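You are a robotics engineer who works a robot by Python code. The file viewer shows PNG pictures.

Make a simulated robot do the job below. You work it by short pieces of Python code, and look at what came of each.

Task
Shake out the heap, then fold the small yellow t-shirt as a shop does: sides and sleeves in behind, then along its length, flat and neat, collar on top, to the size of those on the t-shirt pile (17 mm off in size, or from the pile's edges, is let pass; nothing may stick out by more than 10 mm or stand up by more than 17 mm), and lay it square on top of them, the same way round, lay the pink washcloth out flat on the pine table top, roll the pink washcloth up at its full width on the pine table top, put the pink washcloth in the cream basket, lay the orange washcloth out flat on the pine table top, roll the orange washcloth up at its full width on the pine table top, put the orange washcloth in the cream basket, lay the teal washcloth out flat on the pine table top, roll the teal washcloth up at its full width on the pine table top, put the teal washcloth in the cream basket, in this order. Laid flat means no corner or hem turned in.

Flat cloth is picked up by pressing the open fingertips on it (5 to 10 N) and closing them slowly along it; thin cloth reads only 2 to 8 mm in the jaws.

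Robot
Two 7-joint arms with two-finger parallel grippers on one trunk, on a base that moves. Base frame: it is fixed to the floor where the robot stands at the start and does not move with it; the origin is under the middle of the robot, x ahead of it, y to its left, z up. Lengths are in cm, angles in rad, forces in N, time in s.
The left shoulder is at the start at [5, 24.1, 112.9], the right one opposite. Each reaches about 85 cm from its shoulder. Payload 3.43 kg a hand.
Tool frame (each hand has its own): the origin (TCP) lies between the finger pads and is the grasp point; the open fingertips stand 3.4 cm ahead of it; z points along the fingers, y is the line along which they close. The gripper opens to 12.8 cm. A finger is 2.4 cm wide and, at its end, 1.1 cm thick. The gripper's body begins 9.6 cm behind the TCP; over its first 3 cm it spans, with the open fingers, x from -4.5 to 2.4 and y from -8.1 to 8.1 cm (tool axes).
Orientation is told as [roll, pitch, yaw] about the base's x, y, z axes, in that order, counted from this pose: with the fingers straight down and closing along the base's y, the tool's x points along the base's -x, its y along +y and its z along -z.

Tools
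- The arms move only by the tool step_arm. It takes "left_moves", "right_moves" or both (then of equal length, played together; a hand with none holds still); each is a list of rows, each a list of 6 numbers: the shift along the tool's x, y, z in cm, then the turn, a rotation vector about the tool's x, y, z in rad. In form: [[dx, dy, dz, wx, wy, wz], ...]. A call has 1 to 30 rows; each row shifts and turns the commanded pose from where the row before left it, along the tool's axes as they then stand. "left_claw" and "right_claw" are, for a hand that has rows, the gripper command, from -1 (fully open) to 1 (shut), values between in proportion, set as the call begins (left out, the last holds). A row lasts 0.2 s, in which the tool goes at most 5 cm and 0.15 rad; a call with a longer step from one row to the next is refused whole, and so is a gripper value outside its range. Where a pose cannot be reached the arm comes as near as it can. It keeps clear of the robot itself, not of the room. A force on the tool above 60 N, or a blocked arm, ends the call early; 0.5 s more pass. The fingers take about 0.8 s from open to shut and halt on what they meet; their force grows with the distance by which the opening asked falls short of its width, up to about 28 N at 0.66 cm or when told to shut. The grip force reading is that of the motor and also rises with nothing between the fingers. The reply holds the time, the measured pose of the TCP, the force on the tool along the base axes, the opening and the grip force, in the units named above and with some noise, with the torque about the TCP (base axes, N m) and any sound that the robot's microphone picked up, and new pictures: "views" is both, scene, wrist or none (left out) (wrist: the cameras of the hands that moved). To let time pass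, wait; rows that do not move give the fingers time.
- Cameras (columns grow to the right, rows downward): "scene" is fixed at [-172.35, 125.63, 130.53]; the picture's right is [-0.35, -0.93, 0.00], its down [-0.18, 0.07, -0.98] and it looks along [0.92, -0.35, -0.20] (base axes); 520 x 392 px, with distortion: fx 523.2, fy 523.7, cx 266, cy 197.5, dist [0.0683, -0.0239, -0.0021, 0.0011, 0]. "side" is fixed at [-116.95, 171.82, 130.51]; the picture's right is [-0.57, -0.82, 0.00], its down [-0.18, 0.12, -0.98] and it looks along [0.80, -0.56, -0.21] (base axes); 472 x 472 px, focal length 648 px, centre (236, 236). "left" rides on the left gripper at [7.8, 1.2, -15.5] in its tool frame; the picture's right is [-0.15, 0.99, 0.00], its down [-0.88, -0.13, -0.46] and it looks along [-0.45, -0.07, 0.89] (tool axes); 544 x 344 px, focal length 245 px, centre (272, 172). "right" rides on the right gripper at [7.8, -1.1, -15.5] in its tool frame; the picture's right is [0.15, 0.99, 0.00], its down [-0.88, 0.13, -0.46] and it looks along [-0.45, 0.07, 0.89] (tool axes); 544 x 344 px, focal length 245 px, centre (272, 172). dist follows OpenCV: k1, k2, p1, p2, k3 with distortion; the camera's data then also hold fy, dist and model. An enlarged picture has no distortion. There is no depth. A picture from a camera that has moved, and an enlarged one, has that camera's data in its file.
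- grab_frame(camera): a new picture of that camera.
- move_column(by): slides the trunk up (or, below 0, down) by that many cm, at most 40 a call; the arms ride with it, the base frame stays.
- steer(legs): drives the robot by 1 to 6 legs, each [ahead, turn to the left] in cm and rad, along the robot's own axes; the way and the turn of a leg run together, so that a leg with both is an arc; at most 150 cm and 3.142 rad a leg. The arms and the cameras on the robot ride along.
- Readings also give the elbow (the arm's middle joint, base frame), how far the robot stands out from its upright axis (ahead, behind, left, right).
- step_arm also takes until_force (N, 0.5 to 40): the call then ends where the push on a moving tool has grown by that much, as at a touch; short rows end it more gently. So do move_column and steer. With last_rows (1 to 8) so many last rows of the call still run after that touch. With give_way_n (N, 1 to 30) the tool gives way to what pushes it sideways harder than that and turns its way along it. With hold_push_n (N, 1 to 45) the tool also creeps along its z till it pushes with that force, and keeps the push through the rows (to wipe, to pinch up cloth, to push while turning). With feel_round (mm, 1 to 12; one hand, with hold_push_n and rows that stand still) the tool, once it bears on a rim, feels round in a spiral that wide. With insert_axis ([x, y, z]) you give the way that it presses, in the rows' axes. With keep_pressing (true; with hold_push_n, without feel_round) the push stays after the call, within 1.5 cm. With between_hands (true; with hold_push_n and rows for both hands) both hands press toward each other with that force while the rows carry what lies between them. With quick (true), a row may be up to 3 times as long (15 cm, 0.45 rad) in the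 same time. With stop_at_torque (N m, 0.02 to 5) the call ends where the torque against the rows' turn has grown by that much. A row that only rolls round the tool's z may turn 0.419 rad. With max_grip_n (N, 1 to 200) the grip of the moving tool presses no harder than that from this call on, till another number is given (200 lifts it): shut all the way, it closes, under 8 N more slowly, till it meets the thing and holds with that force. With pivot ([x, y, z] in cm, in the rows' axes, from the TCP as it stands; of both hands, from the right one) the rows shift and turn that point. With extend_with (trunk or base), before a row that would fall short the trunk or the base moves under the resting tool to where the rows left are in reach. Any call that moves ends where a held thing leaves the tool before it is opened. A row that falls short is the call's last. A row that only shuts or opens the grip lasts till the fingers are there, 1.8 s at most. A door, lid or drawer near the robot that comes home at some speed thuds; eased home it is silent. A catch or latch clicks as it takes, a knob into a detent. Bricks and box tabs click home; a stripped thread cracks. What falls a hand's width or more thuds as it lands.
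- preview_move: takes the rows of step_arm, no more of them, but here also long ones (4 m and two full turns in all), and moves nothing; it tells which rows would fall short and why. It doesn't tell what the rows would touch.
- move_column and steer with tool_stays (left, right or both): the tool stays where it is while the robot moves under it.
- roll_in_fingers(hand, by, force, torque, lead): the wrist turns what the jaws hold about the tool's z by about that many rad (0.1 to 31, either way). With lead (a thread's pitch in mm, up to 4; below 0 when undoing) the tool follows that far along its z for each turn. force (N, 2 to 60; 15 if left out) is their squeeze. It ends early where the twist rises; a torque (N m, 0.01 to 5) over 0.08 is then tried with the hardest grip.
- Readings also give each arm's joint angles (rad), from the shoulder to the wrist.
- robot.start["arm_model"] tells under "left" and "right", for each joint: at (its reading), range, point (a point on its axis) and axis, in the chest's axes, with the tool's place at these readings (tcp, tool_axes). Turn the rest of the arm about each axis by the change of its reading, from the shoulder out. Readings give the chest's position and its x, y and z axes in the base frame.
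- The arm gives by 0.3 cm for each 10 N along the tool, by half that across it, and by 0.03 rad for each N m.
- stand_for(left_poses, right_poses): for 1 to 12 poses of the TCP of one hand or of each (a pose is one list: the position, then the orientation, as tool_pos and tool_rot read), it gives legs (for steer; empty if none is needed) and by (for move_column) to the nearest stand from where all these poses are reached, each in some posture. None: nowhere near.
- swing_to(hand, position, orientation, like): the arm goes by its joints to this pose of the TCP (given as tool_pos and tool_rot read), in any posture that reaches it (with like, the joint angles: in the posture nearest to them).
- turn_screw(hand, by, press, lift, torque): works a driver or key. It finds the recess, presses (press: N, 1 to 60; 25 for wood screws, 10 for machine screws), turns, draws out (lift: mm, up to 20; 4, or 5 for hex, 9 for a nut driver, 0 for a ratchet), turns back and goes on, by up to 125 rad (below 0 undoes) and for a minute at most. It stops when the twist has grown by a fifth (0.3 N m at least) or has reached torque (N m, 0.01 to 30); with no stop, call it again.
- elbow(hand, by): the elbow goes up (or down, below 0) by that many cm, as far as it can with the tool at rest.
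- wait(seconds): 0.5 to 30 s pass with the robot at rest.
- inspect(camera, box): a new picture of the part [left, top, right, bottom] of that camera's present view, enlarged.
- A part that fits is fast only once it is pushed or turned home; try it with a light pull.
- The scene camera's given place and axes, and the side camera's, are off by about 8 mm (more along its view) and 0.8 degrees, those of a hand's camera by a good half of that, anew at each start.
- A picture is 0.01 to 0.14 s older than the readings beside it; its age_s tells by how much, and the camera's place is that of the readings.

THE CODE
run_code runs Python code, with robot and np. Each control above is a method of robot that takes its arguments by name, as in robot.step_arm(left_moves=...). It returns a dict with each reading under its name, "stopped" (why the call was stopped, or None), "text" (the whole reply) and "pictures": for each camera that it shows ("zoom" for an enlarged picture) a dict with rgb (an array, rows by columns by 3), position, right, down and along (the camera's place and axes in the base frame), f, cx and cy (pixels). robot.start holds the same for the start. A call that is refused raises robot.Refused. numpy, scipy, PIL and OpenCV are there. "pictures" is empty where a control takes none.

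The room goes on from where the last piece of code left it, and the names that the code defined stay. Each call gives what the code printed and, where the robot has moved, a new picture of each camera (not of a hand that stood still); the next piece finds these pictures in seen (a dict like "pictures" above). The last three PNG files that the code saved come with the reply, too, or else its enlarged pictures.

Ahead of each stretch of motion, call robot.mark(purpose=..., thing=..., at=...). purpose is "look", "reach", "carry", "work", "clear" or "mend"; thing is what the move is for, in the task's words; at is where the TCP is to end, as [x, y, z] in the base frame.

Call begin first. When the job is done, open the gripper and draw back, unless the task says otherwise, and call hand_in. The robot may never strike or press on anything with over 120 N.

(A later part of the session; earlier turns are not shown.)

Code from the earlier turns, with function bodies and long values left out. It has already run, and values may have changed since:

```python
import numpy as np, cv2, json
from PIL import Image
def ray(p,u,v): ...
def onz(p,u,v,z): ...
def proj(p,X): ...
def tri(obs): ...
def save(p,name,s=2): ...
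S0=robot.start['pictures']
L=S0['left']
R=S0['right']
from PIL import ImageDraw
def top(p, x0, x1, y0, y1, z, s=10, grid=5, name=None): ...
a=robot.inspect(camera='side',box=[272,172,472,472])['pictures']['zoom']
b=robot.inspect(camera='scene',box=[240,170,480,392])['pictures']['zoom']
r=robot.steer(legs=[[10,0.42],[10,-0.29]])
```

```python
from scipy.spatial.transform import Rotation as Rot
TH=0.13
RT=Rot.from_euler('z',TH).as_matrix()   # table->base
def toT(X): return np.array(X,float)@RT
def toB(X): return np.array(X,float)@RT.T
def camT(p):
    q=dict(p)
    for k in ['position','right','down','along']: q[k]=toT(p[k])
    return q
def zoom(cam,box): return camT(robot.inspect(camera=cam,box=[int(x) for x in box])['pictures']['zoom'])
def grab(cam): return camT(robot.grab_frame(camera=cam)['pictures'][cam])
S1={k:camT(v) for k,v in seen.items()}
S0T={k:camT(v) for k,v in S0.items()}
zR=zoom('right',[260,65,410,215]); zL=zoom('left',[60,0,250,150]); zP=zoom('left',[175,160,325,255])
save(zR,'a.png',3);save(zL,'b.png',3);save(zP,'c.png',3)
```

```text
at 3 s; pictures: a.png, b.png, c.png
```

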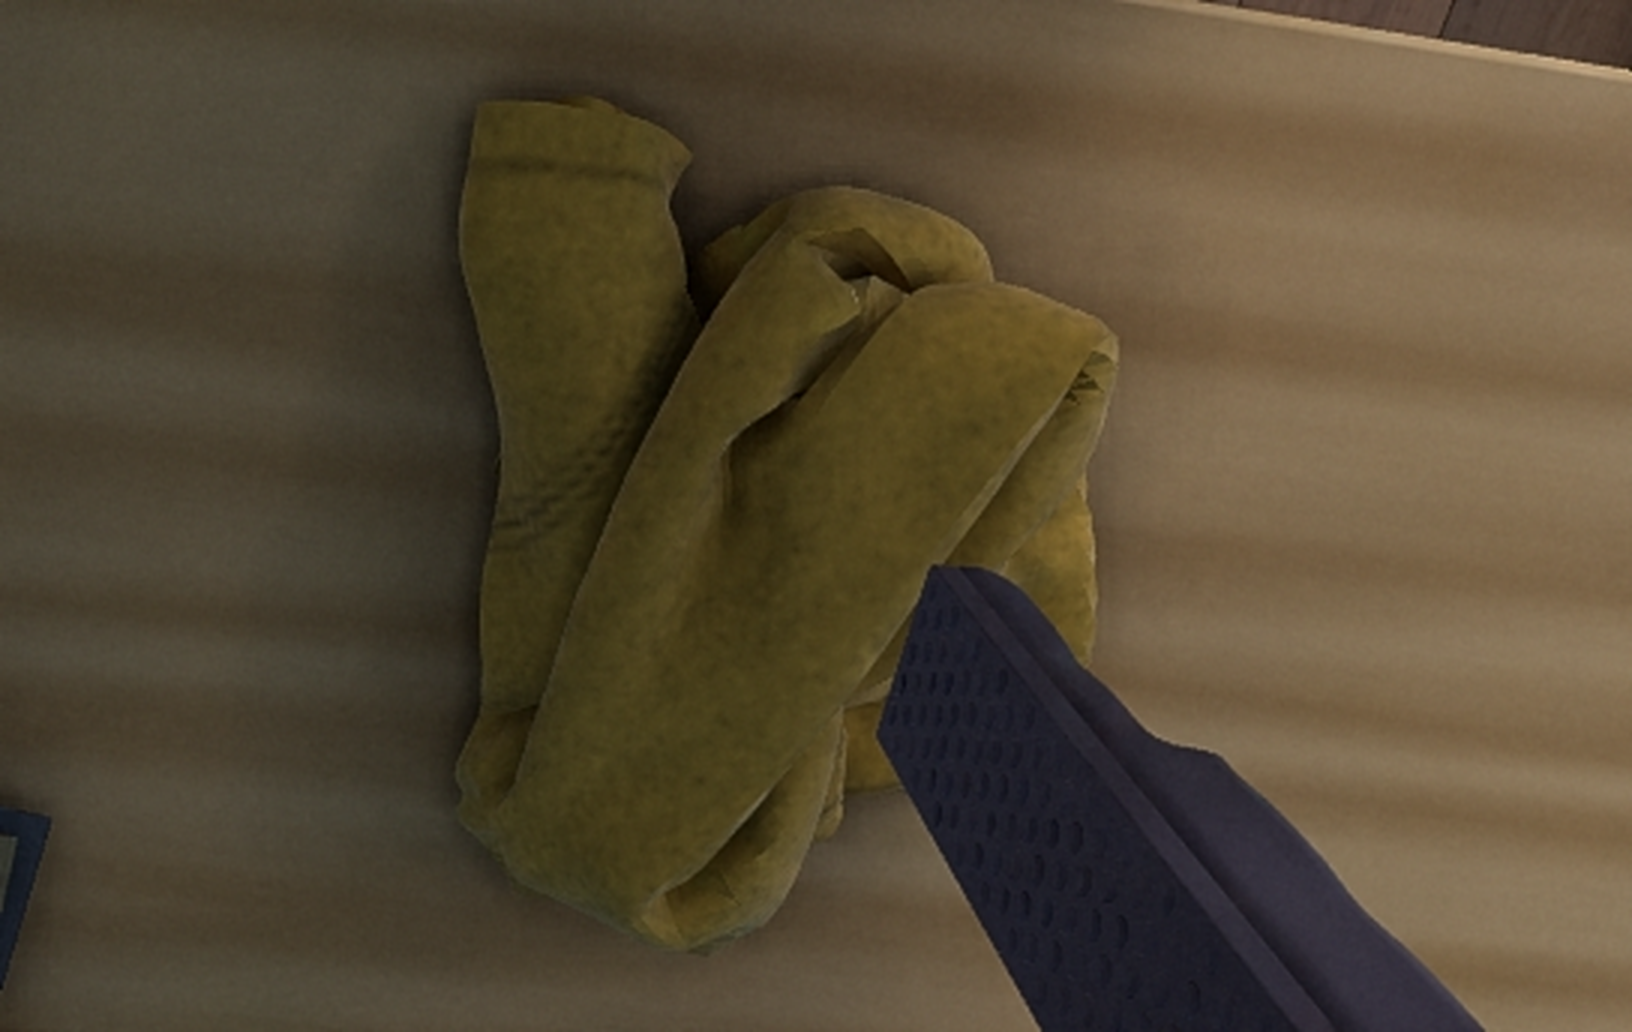

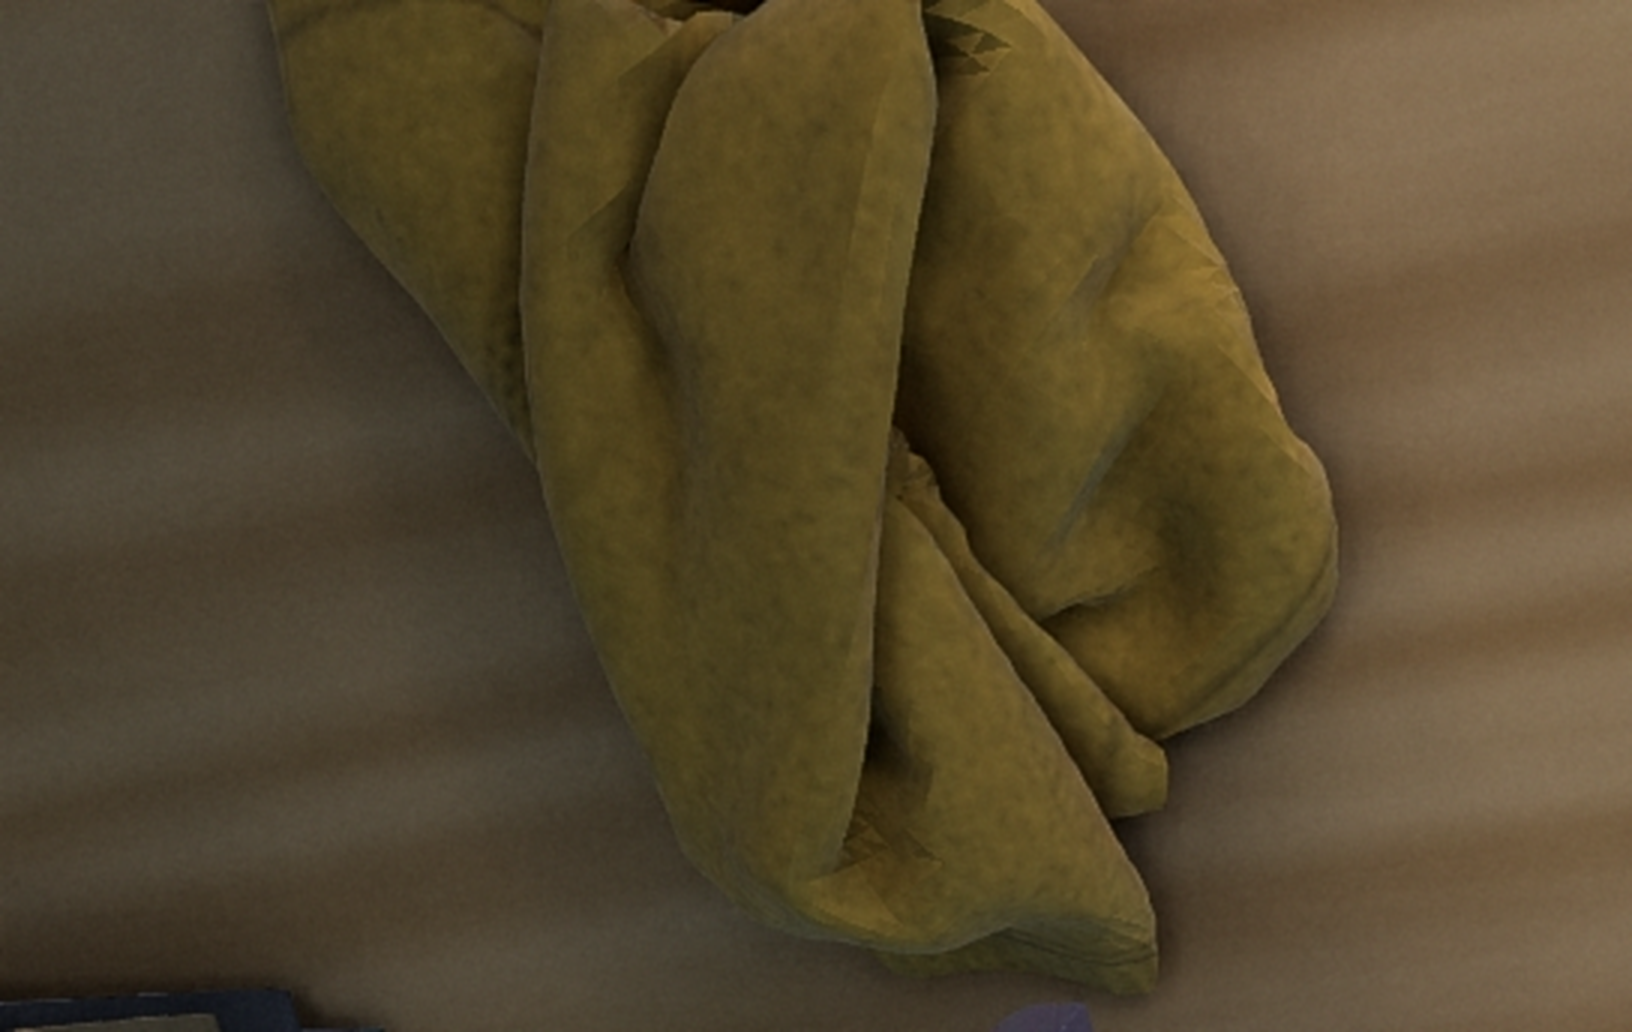

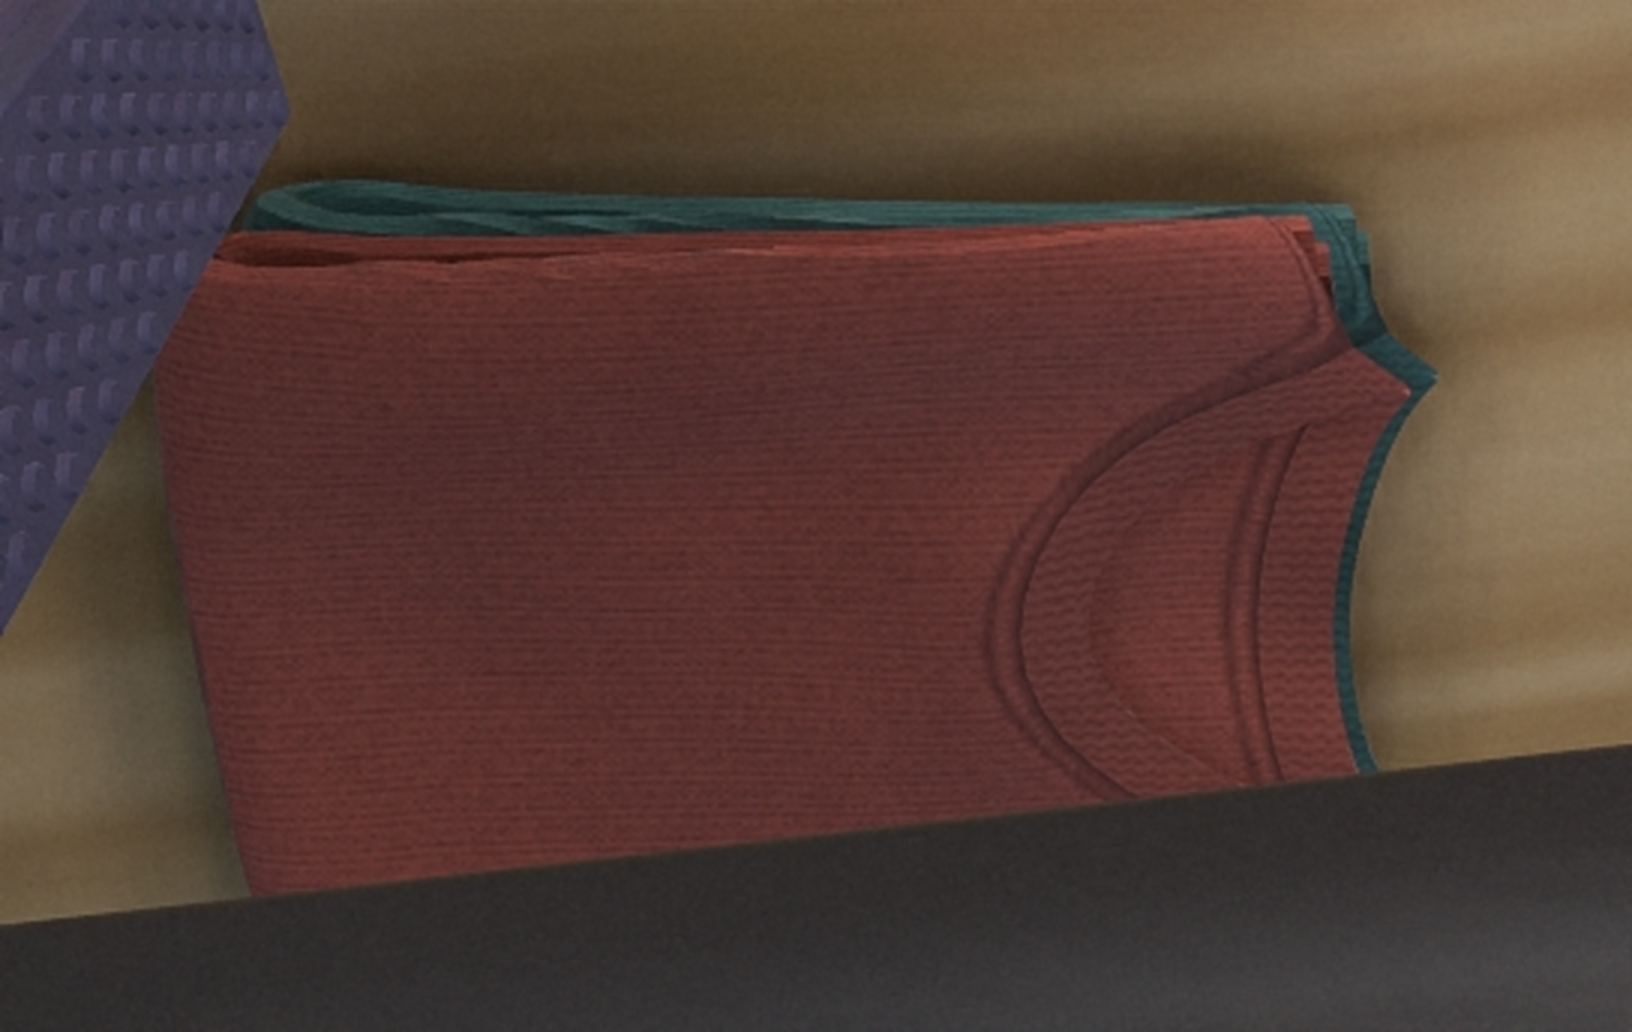

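```python
np.set_printoptions(precision=2,suppress=True,linewidth=150)
L1,R1,L0,R0_=S1['left'],S1['right'],S0T['left'],S0T['right']
print('orange far corner',tri([(L0,1352/3,502/3),(R0_,487,263),(L1,398,100),(R1,476,211)]))
print('teal corner',tri([(L0,1599/3,535/3),(L1,484,124),(R1,523,241)]))
print('cuff',tri([(zR,480/3,103/3),(R0_,933/3,577/3)]))
print('navy',tri([(L0,113/3,665/3),(R1,58,106)]))
print('navy2',tri([(zR,50/3,818/3),(zL,292/3,992/3)]))
zP2=zoom('right',[285,215,395,260]);save(zP2,'a.png',3)
top(L1,40,110,-50,70,77.5,s=12,name='b.png')
top(R1,40,110,-50,70,77.5,s=12,name='c.png');
```

```text
orange far corner (array([71.73, 35.79, 77.95]), [array([0.6, 0.6]), array([ 0.4, -0.2]), array([-0.5, -0. ]), array([-0.5, -0.2])])
teal corner (array([77.87, 50.65, 78.62]), [array([-0.1, -0.2]), array([-0. ,  0.1]), array([0.1, 0.1])])
cuff (array([ 50.76, -10.67,  79.3 ]), [array([-1.1,  0.1]), array([ 0.4, -0. ])])
navy (array([ 61.48, -50.78,  77.16]), [array([-0.2, -0.2]), array([0.1, 0.3])])
navy2 (array([ 71.17, -19.44,  80.31]), [array([ 1.8, -3.3]), array([-1.3,  4.1])])
at 3 s; pictures: a.png, b.png, c.png
```

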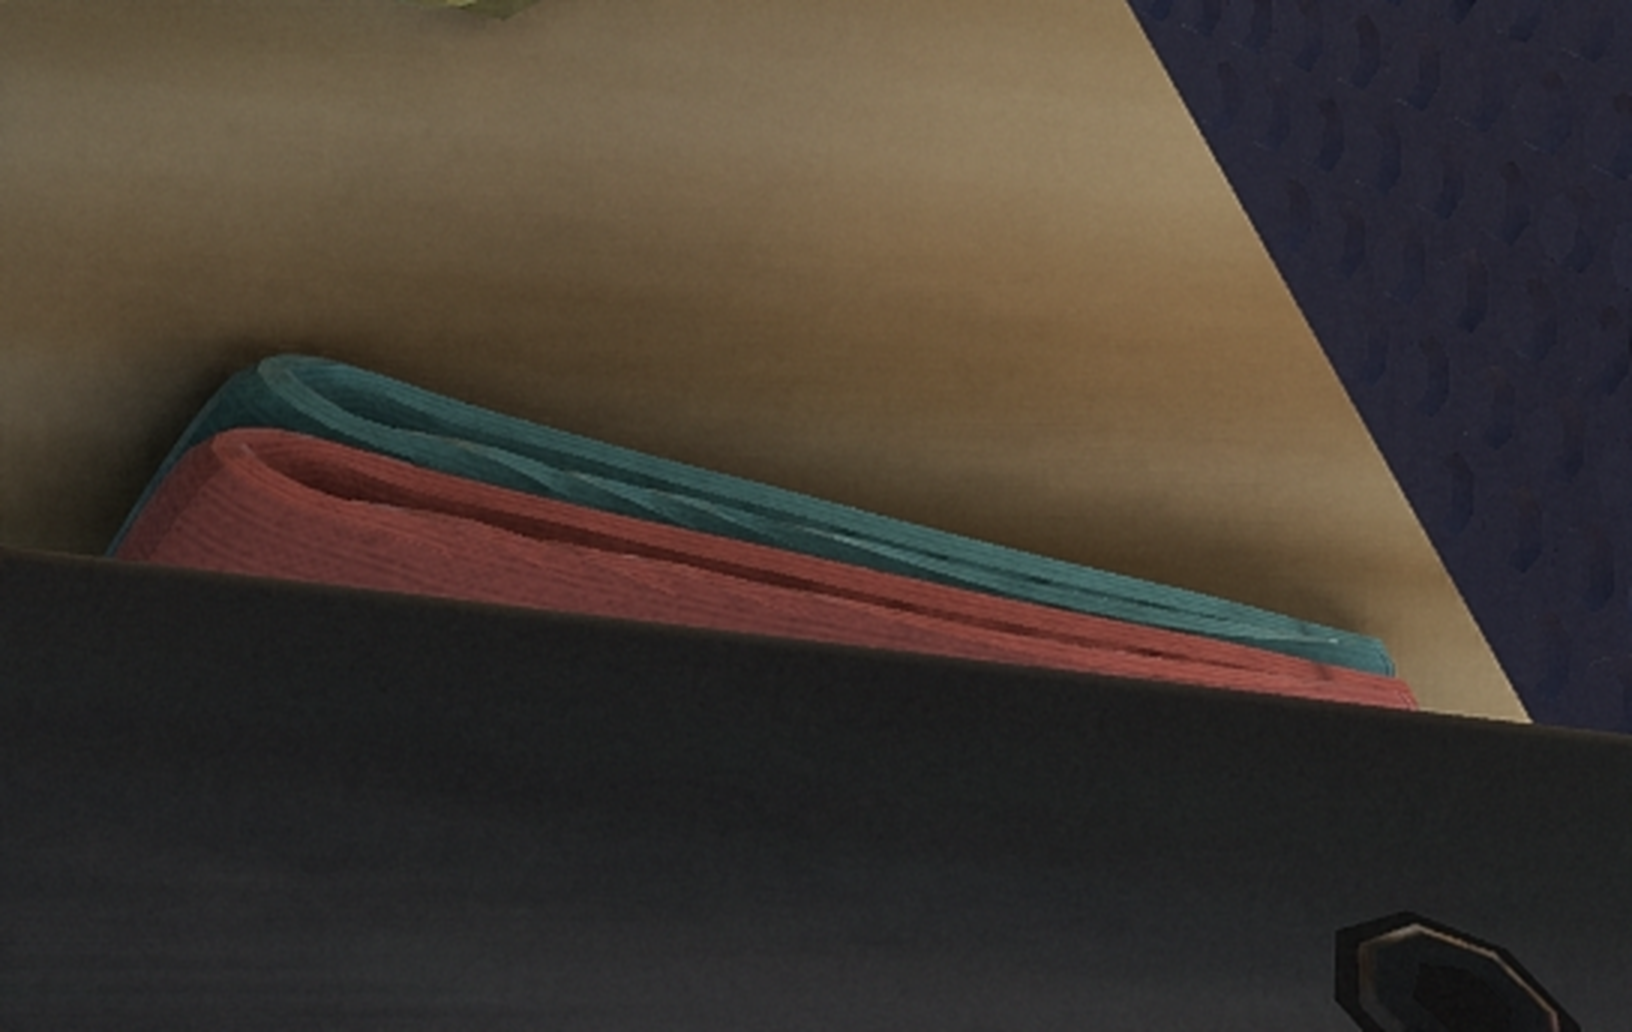

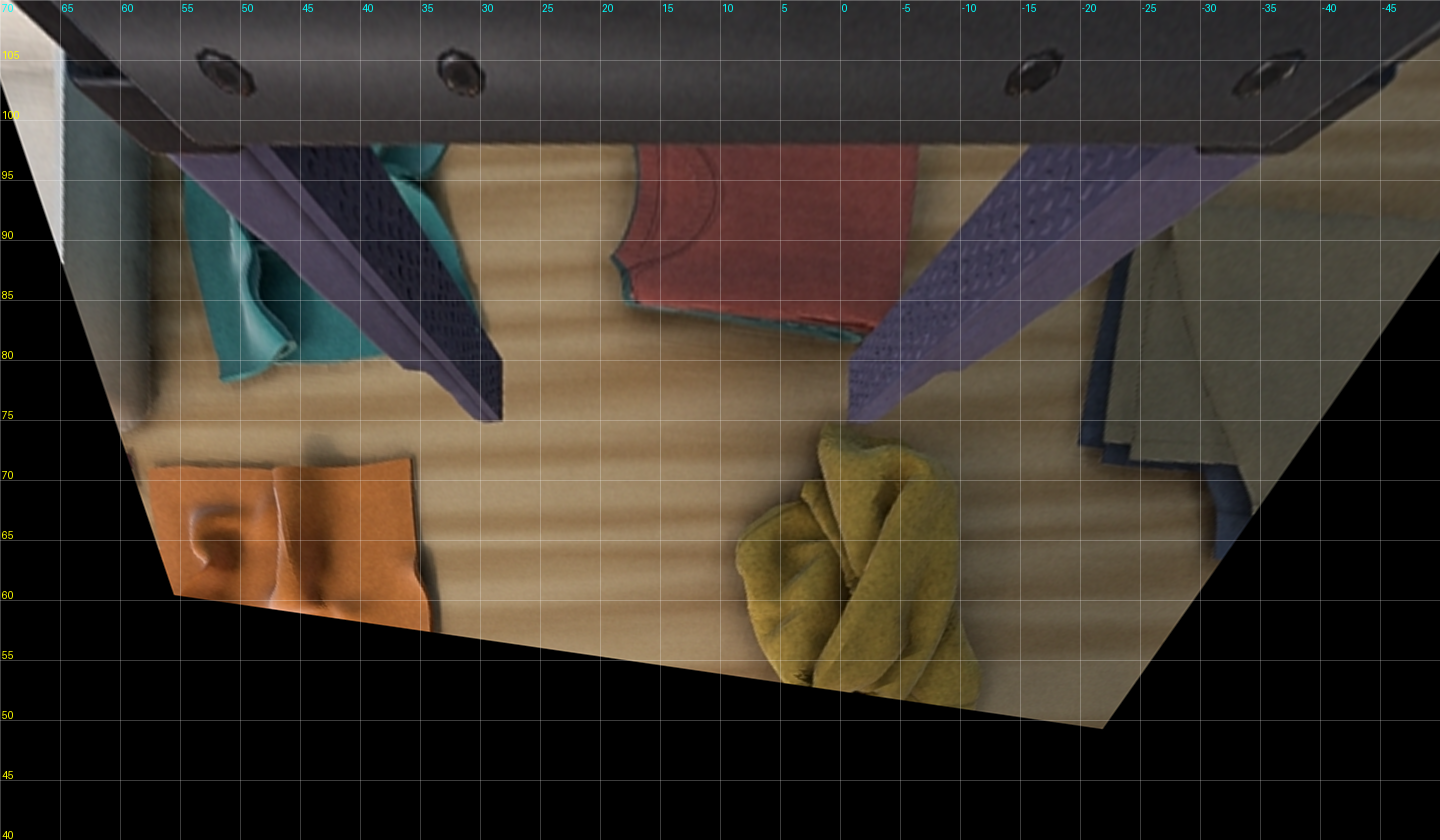

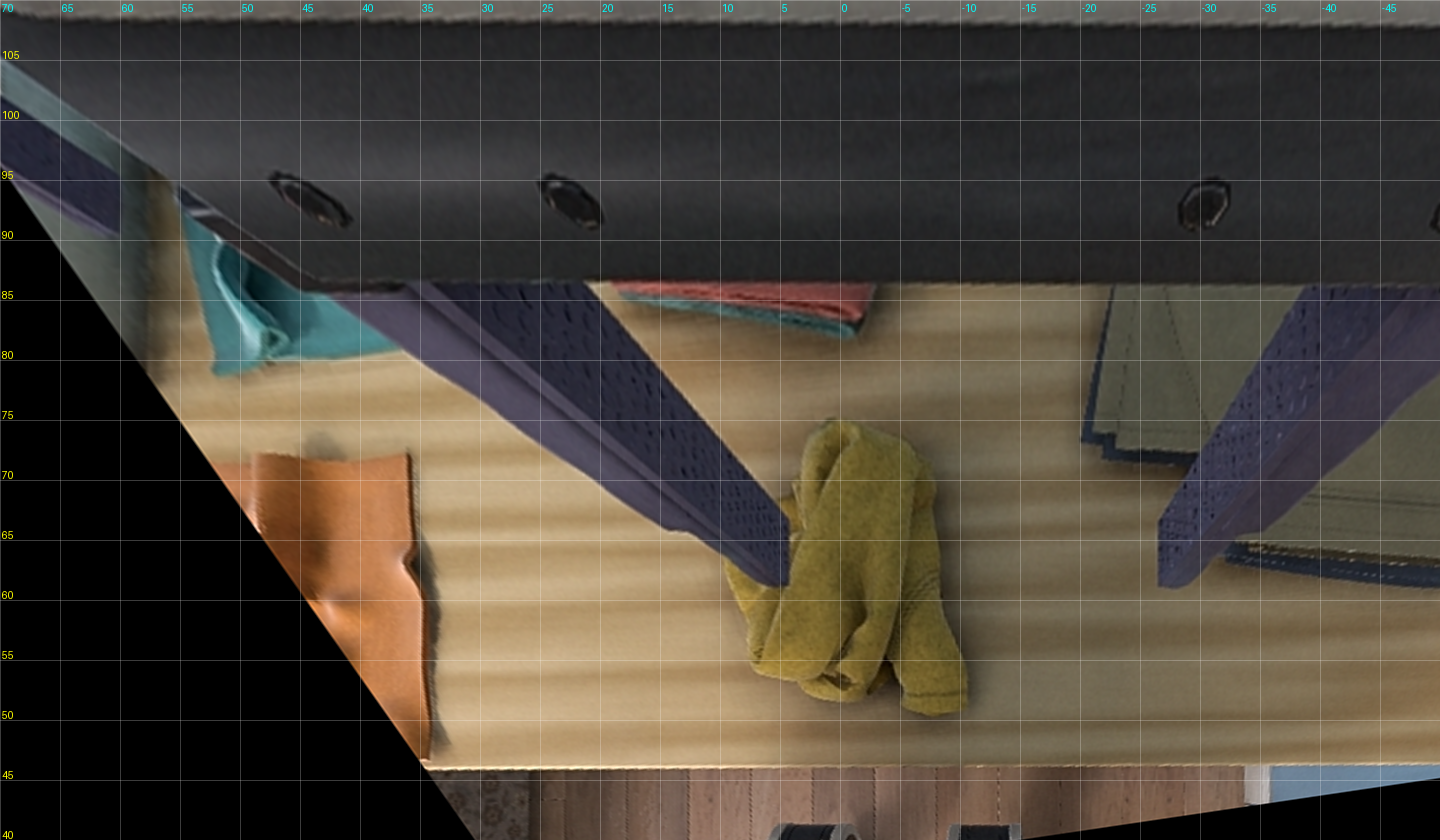

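```python
from scipy.spatial.transform import Slerp
from scipy.interpolate import PchipInterpolator, CubicSpline
D0=np.diag([-1.,1,-1])
def RR(yaw=0,pitch=0,roll=0):  # degrees, table frame
    return Rot.from_euler('xyz',np.radians([roll,pitch,yaw])).as_matrix()@D0
ST={}
def upd(r):
    ST.update({k:v for k,v in r.items() if k!='pictures'}); return r
upd(r)
def pose(h):
    return toT(ST[h+'_tool_pos']), RT.T@Rot.from_euler('xyz',ST[h+'_tool_rot']).as_matrix()@D0
def eul(Rm): return np.degrees(Rot.from_matrix(Rm@D0).as_euler('xyz'))[::-1]
def status():
    for h in ['left','right']:
        p,Rm=pose(h)
        print(h,'p',p,'ypr',eul(Rm).round(1),'gap',ST[h+'_finger_gap'],'gf',ST[h+'_gripper_force'],'F',toT(ST[h+'_ft_force']).round(1),'q',ST[h+'_joint angles'],'elb',toT(ST[h+'_elbow']).round(0))
    print('t',ST['time_s'],'stopped',ST['stopped'],'chest',toT(ST['chest position']))
def claw(g): return float(np.clip(1-2*g/12.8,-1,1))
def rows_of(start,seq):
    p,Rm=start;out=[]
    for q,Q in seq:
        out.append([float(x) for x in np.r_[Rm.T@(q-p),Rot.from_matrix(Rm.T@Q).as_rotvec()]]);p,Rm=q,Q
    return out
def plan(W,v=3.5,w=0.13,n=None,ease=True,start=None):
    # W: {hand:[(p,R),...]} equal numbers of waypoints; flowing path through them
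    hs=list(W);K=len(W[hs[0]]);P={};Q={}
    for h in hs:
        s=(start or {}).get(h) or pose(h);P[h]=[s[0]];Q[h]=[s[1]]
        for p,Rm in W[h]:
            P[h].append(np.array(p,float) if p is not None else P[h][-1]);Q[h].append(Rm if Rm is not None else Q[h][-1])
    T=[0]
    for k in range(K):
        T.append(T[-1]+max(1e-3,*[max(np.linalg.norm(P[h][k+1]-P[h][k])/v,Rot.from_matrix(Q[h][k].T@Q[h][k+1]).magnitude()/w) for h in hs]))
    N=n or max(2,int(np.ceil(T[-1]+(1.5 if ease else 0))))
    while True:
        wt=np.ones(N)
        if ease and N>=4: wt[0]=wt[-1]=.4; wt[1]=wt[-2]=.8
        t=np.minimum(np.cumsum(wt)/wt.sum()*T[-1],T[-1])
        out={};seqs={}
        for h in hs:
            ps=PchipInterpolator(T,np.array(P[h]))(t) if K>1 else P[h][0]+np.outer(t/T[-1],P[h][1]-P[h][0])
            Rs=Slerp(T,Rot.from_matrix(np.array(Q[h])))(t).as_matrix()
            seqs[h]=list(zip(ps,Rs));out[h]=rows_of((P[h][0],Q[h][0]),seqs[h])
        A=np.concatenate([np.array(out[h]) for h in hs])
        if np.linalg.norm(A[:,:3],axis=1).max()<4.95 and np.linalg.norm(A[:,3:],axis=1).max()<0.149: return out
        N+=1
def prev(W,**k):
    rows=plan(W,**k);N=len(list(rows.values())[0])
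    if N>30: rows=plan(W,v=4.9,w=.148,ease=False)
    r=robot.preview_move(**{h+'_moves':rows[h][:30] for h in rows});print(N,r['text'])
def go(W,gl=None,gr=None,v=3.5,w=0.13,n=None,ease=True,hold=0,**kw):
    rows=plan(W,v,w,n,ease)
    for h in rows: rows[h]+=[[0.]*6]*hold
    N=len(list(rows.values())[0])
    for i in range(0,N,30):
        a={h+'_moves':rows[h][i:i+30] for h in rows}
        if gl is not None: a['left_claw']=claw(gl)
        if gr is not None: a['right_claw']=claw(gr)
        r=upd(robot.step_arm(**a,**kw))
        if r['stopped']: print('STOP',r['stopped']);break
    extra=[l for l in r['text'].split('\n') if not any(l.startswith(s) for s in ['time_s','left_','right_','trunk tr','robot x','stands','chest','at '])]
    if extra: print(extra)
    return r
def mark(purpose,thing,at): robot.mark(purpose=purpose,thing=thing,at=[float(x) for x in toB(at).round(1)])
status()
mark('reach','yellow t-shirt',[59,-9.5,90])
go({'right':[([59,-9.5,90],RR(0))]},gr=5);status()
z=zoom('right',[152,60,392,230]);save(z,'a.png',3)
top(z,45,80,-22,8,79,s=30,name='b.png',grid=2);
```

```text
left p [ 68.53  14.83 104.62] ypr [ 0.1 -0.1  0. ] gap 12.81 gf 0.0 F [-0.7 -0.9 -0.5] q [1.916, 0.48, -1.583, 1.478, -1.278, 1.742, -2.119] elb [ 51.  39. 122.]
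right p [ 54.03 -12.49 106.72] ypr [-0.2  0.1  0.1] gap 12.81 gf 0.0 F [0.5 1.4 0.5] q [1.688, 0.648, -1.084, 2.04, -1.204, 2.012, -1.639] elb [ 50. -39. 117.]
t 3.2 stopped None chest [ 19.76   2.29 112.87]
["right joints allow a turn about the tool's z of: [4.712, -1.222]"]
left p [ 68.54  14.81 104.61] ypr [ 0.1 -0.1  0. ] gap 12.81 gf 0.0 F [-0.1 -1.1 -0.7] q [1.916, 0.48, -1.583, 1.478, -1.278, 1.742, -2.119] elb [ 51.  39. 122.]
right p [59.03 -9.49 89.89] ypr [-0.2  0.  -0.2] gap 5.0 gf 0.0 F [0.3 1.  1. ] q [1.531, 0.625, -1.504, 1.995, -1.583, 1.627, -1.77] elb [ 51. -38. 112.]
t 4.9 stopped None chest [ 19.76   2.29 112.88]
at 5 s; pictures: scene, right, side, a.png, b.png
```

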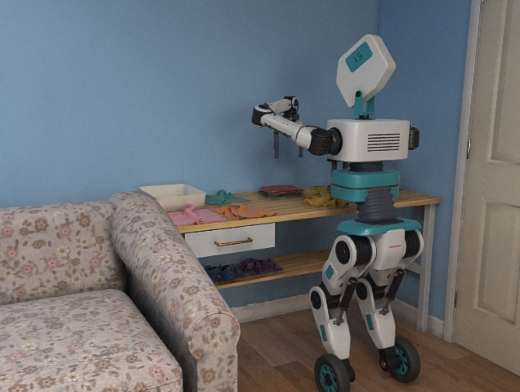

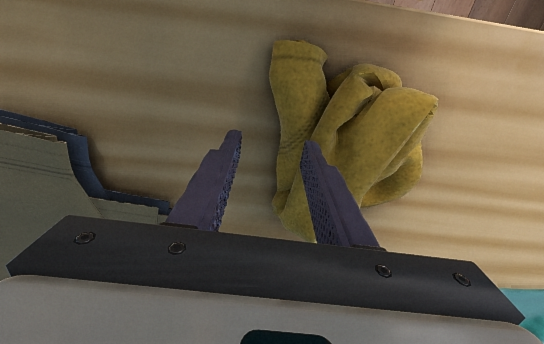

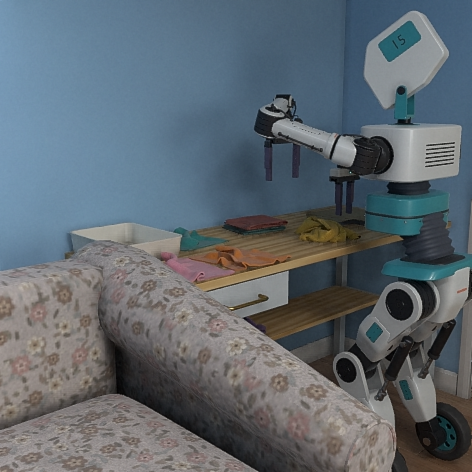

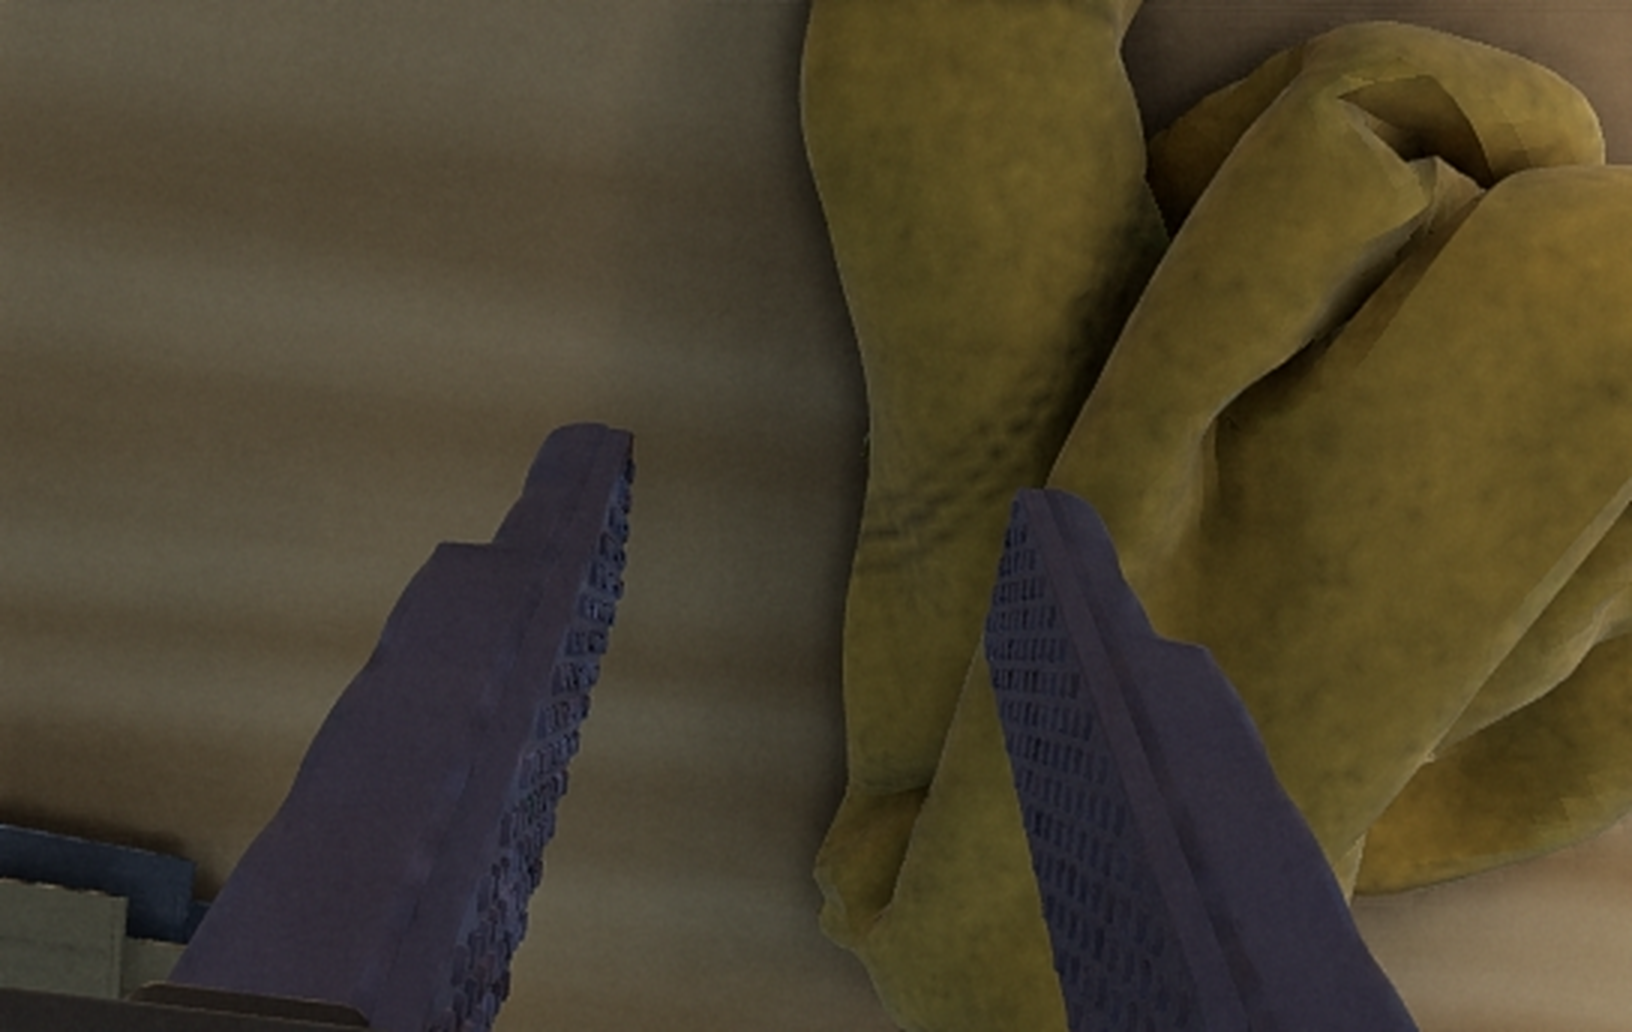

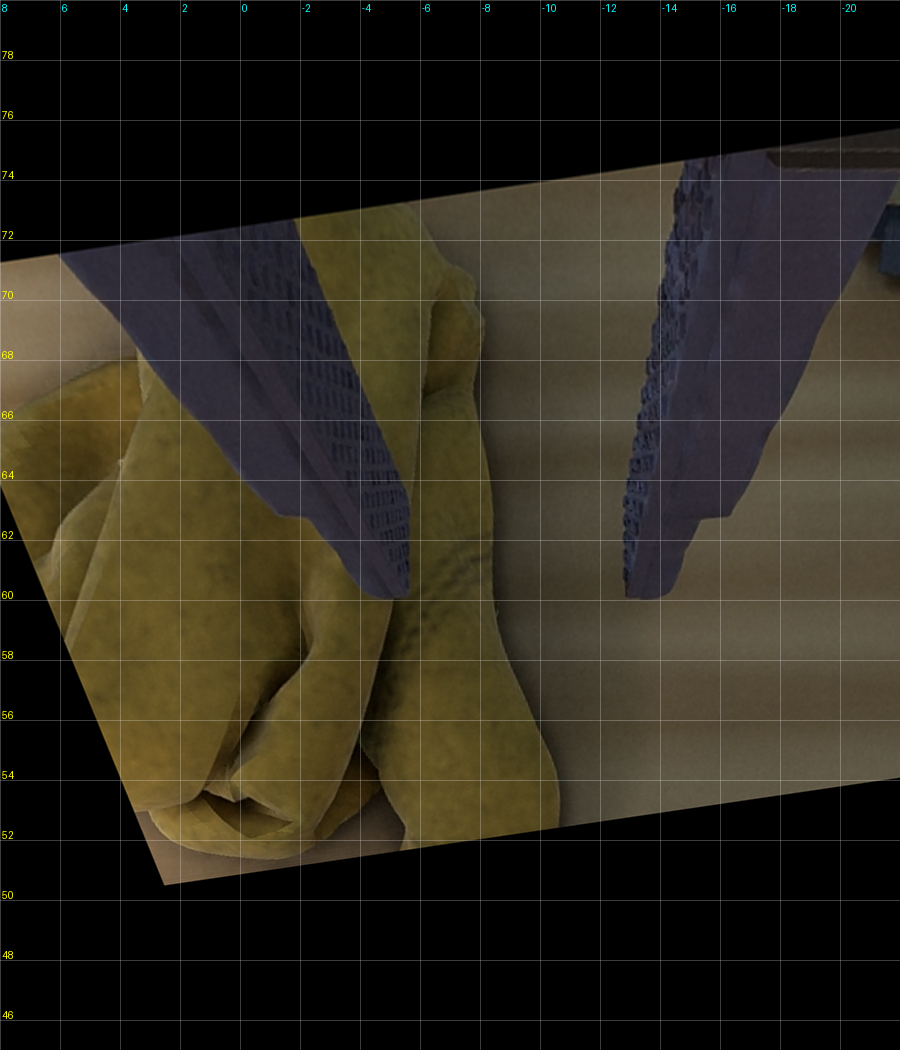

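```python
mark('reach','yellow t-shirt',[59.3,-8.5,80.8])
go({'right':[([59.3,-8.6,83.2],RR(0))]},gr=4.0,v=2.5)
r=upd(robot.step_arm(right_moves=[[0,0,0.3,0,0,0]]*14,until_force=6));status()
z=zoom('right',[172,60,372,210]);save(z,'a.png',2)
```

```text
["right joints allow a turn about the tool's z of: [4.887, -1.222]"]
left p [ 68.51  14.82 104.62] ypr [ 0.1 -0.1  0. ] gap 12.81 gf 0.0 F [-0.  -1.1 -1.6] q [1.916, 0.48, -1.585, 1.48, -1.278, 1.742, -2.119] elb [ 51.  39. 122.]
right p [59.28 -8.59 82.43] ypr [ 0.3 -0.1  0.3] gap 3.99 gf 0.1 F [-0.3 -0.8  4.4] q [1.408, 0.597, -1.611, 1.951, -1.745, 1.492, -1.784] elb [ 51. -38. 108.]
t 8.1 stopped stopped in row 6 (right hand): the force on the tool changed by as much as was asked; the commanded pose now lies on the row's line, as far along as the tool got chest [ 19.73   2.29 112.92]
at 8 s; pictures: scene, right, side, a.png
```

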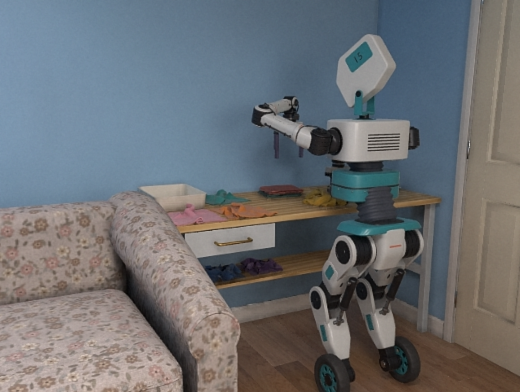

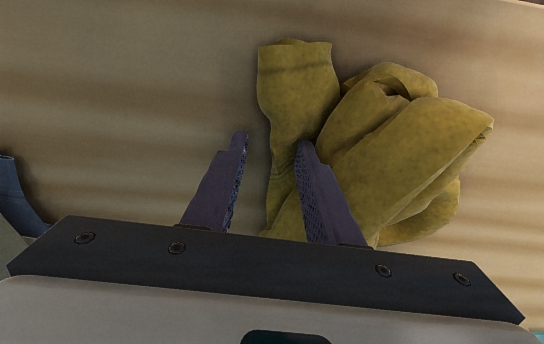

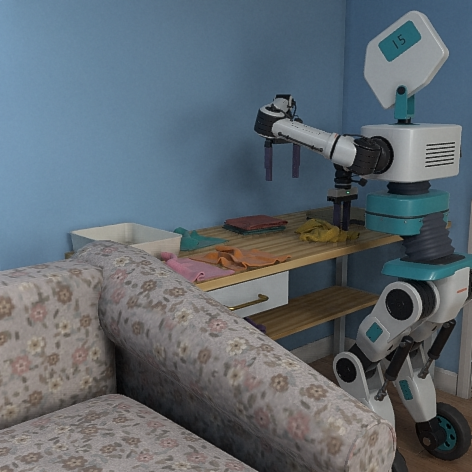

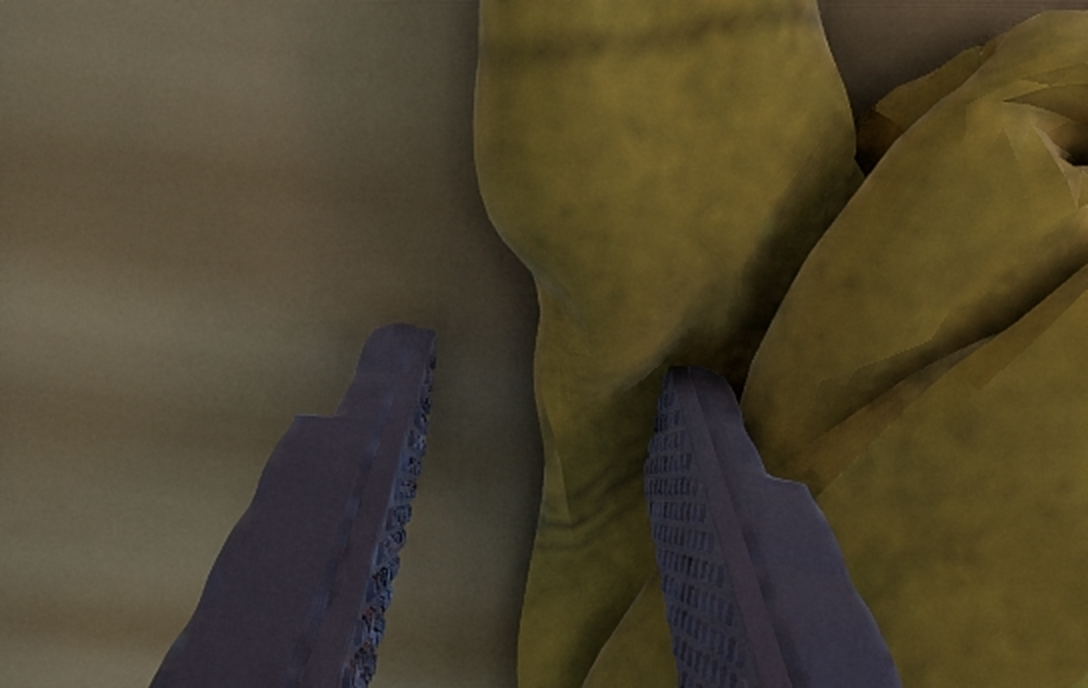

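```python
Z6=[0.]*6
mark('work','yellow t-shirt',[59.3,-8.6,82.2])
r=upd(robot.step_arm(right_moves=[Z6]*3,hold_push_n=7));status()
r=upd(robot.step_arm(right_moves=[Z6]*6,right_claw=1,max_grip_n=25,hold_push_n=7));status()
z=zoom('right',[172,60,372,210]);save(z,'a.png',2)
```

```text
left p [ 68.51  14.82 104.63] ypr [ 0.1 -0.1  0. ] gap 12.81 gf 0.2 F [ 0.2 -0.9 -1.6] q [1.916, 0.48, -1.585, 1.48, -1.278, 1.742, -2.119] elb [ 51.  39. 122.]
right p [59.29 -8.58 82.37] ypr [ 0.3 -0.2  0.3] gap 3.99 gf 0.0 F [-0.3 -0.5  5.3] q [1.408, 0.597, -1.613, 1.951, -1.747, 1.492, -1.784] elb [ 51. -38. 108.]
t 8.8 stopped None chest [ 19.74   2.29 112.92]
left p [ 68.5   14.84 104.63] ypr [ 0.1 -0.1  0. ] gap 12.81 gf 0.0 F [ 0.3 -1.1 -1.4] q [1.916, 0.48, -1.585, 1.48, -1.278, 1.742, -2.119] elb [ 51.  39. 122.]
right p [59.3  -8.52 82.26] ypr [0.2 0.1 0.4] gap 0.25 gf 27.4 F [0.2 1.5 6.8] q [1.405, 0.595, -1.613, 1.944, -1.744, 1.491, -1.784] elb [ 51. -38. 108.]
t 11.4 stopped None chest [ 19.73   2.31 112.92]
at 11 s; pictures: scene, right, side, a.png
```

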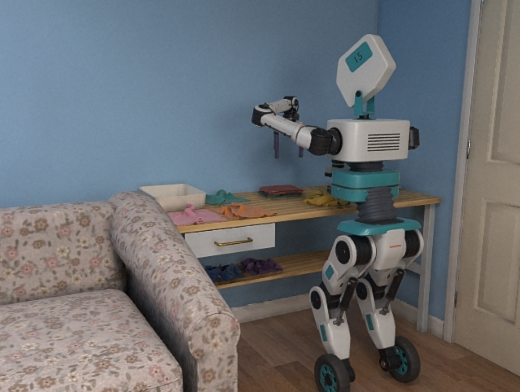

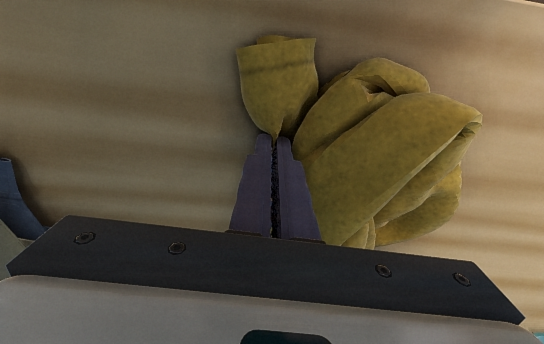

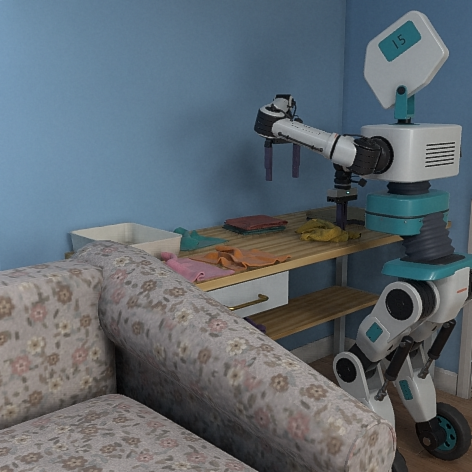

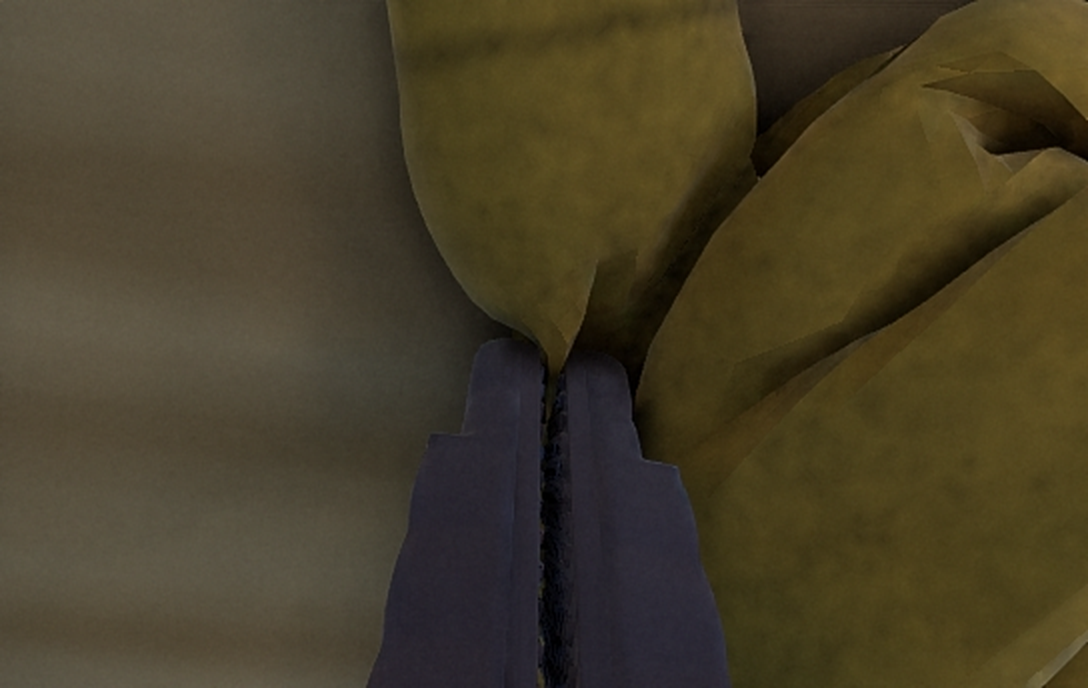

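```python
def RZ(zdir,xhint):
    z=np.array(zdir,float);z/=np.linalg.norm(z);x=np.array(xhint,float);x=x-z*(x@z);x/=np.linalg.norm(x)
    return np.stack([x,np.cross(z,x),z],1)
RL=RZ([0,-1,0],[0,0,1])
W={'right':[([58,-8,105],RR(0)),([54,-8,131],RR(0))],'left':[([64,20,108],RZ([0,-1,-1],[-1,-1,1])),([57,22,112],RL)]}
prev(W,v=2.5)
```

```text
22 every row is in reach
at 11 s; pictures: scene, side
```

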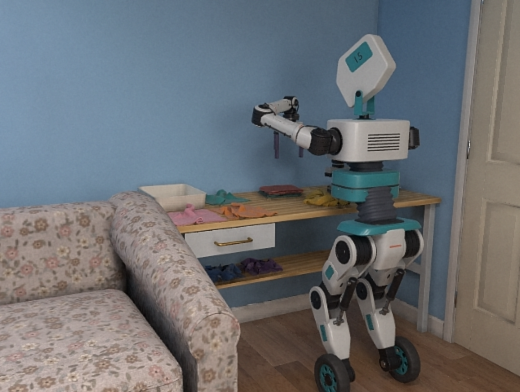

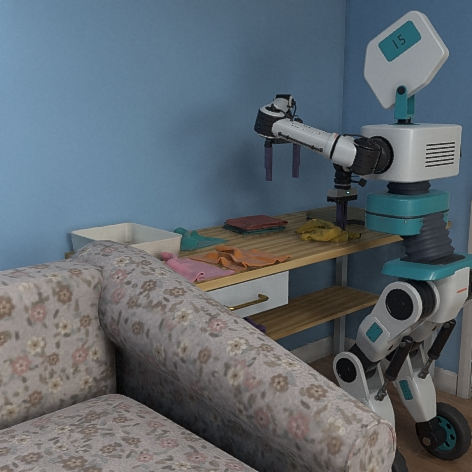

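```python
mark('work','yellow t-shirt',[54,-8,131])
go(W,gl=7,v=2.5,hold=3);status()
```

```text
["left joints allow a turn about the tool's z of: [1.396, -4.538]", "right joints allow a turn about the tool's z of: [5.411, -0.698]"]
left p [ 57.13  22.02 112.  ] ypr [ -12.4   89.9 -102.2] gap 6.97 gf 0.0 F [ 1.   5.  -4.5] q [1.4, 1.482, -1.421, 1.943, -0.014, 1.115, -1.588] elb [ 29.  57. 112.]
right p [ 53.82  -7.83 130.74] ypr [ 0.2 -0.2 -0.5] gap 0.25 gf 28.0 F [-0.8  0.1  1.3] q [2.709, 0.293, -1.88, 1.206, -0.565, 2.012, -2.175] elb [ 38. -29. 140.]
t 16.5 stopped None chest [ 19.76   2.3  112.92]
at 17 s; pictures: scene, right, left, side
```

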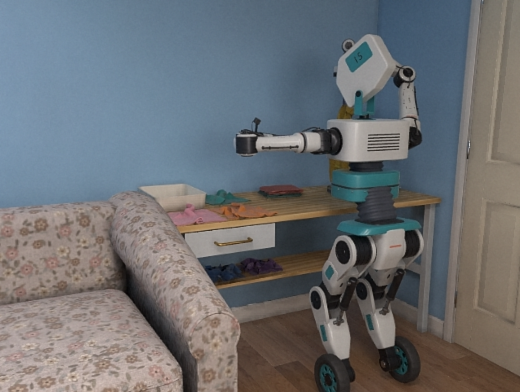

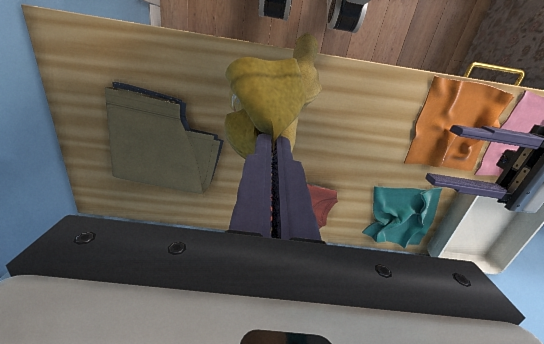

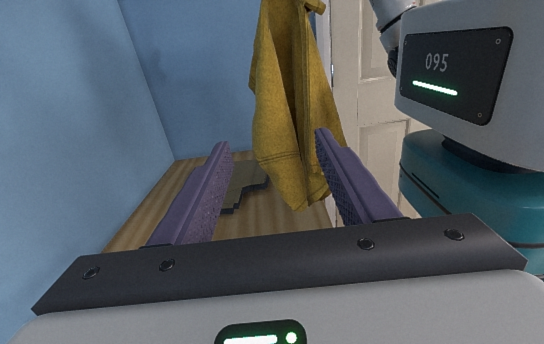

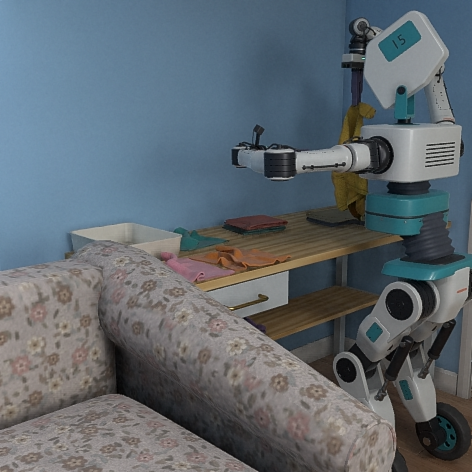

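```python
S2={k:camT(v) for k,v in seen.items()}
zl=zoom('left',[200,0,400,220]);zs=zoom('side',[300,90,400,230]);zr=zoom('right',[205,20,345,170])
save(zl,'a.png',3);save(zs,'b.png',2);save(zr,'c.png',3)
```

```text
at 20 s; pictures: a.png, b.png, c.png
```

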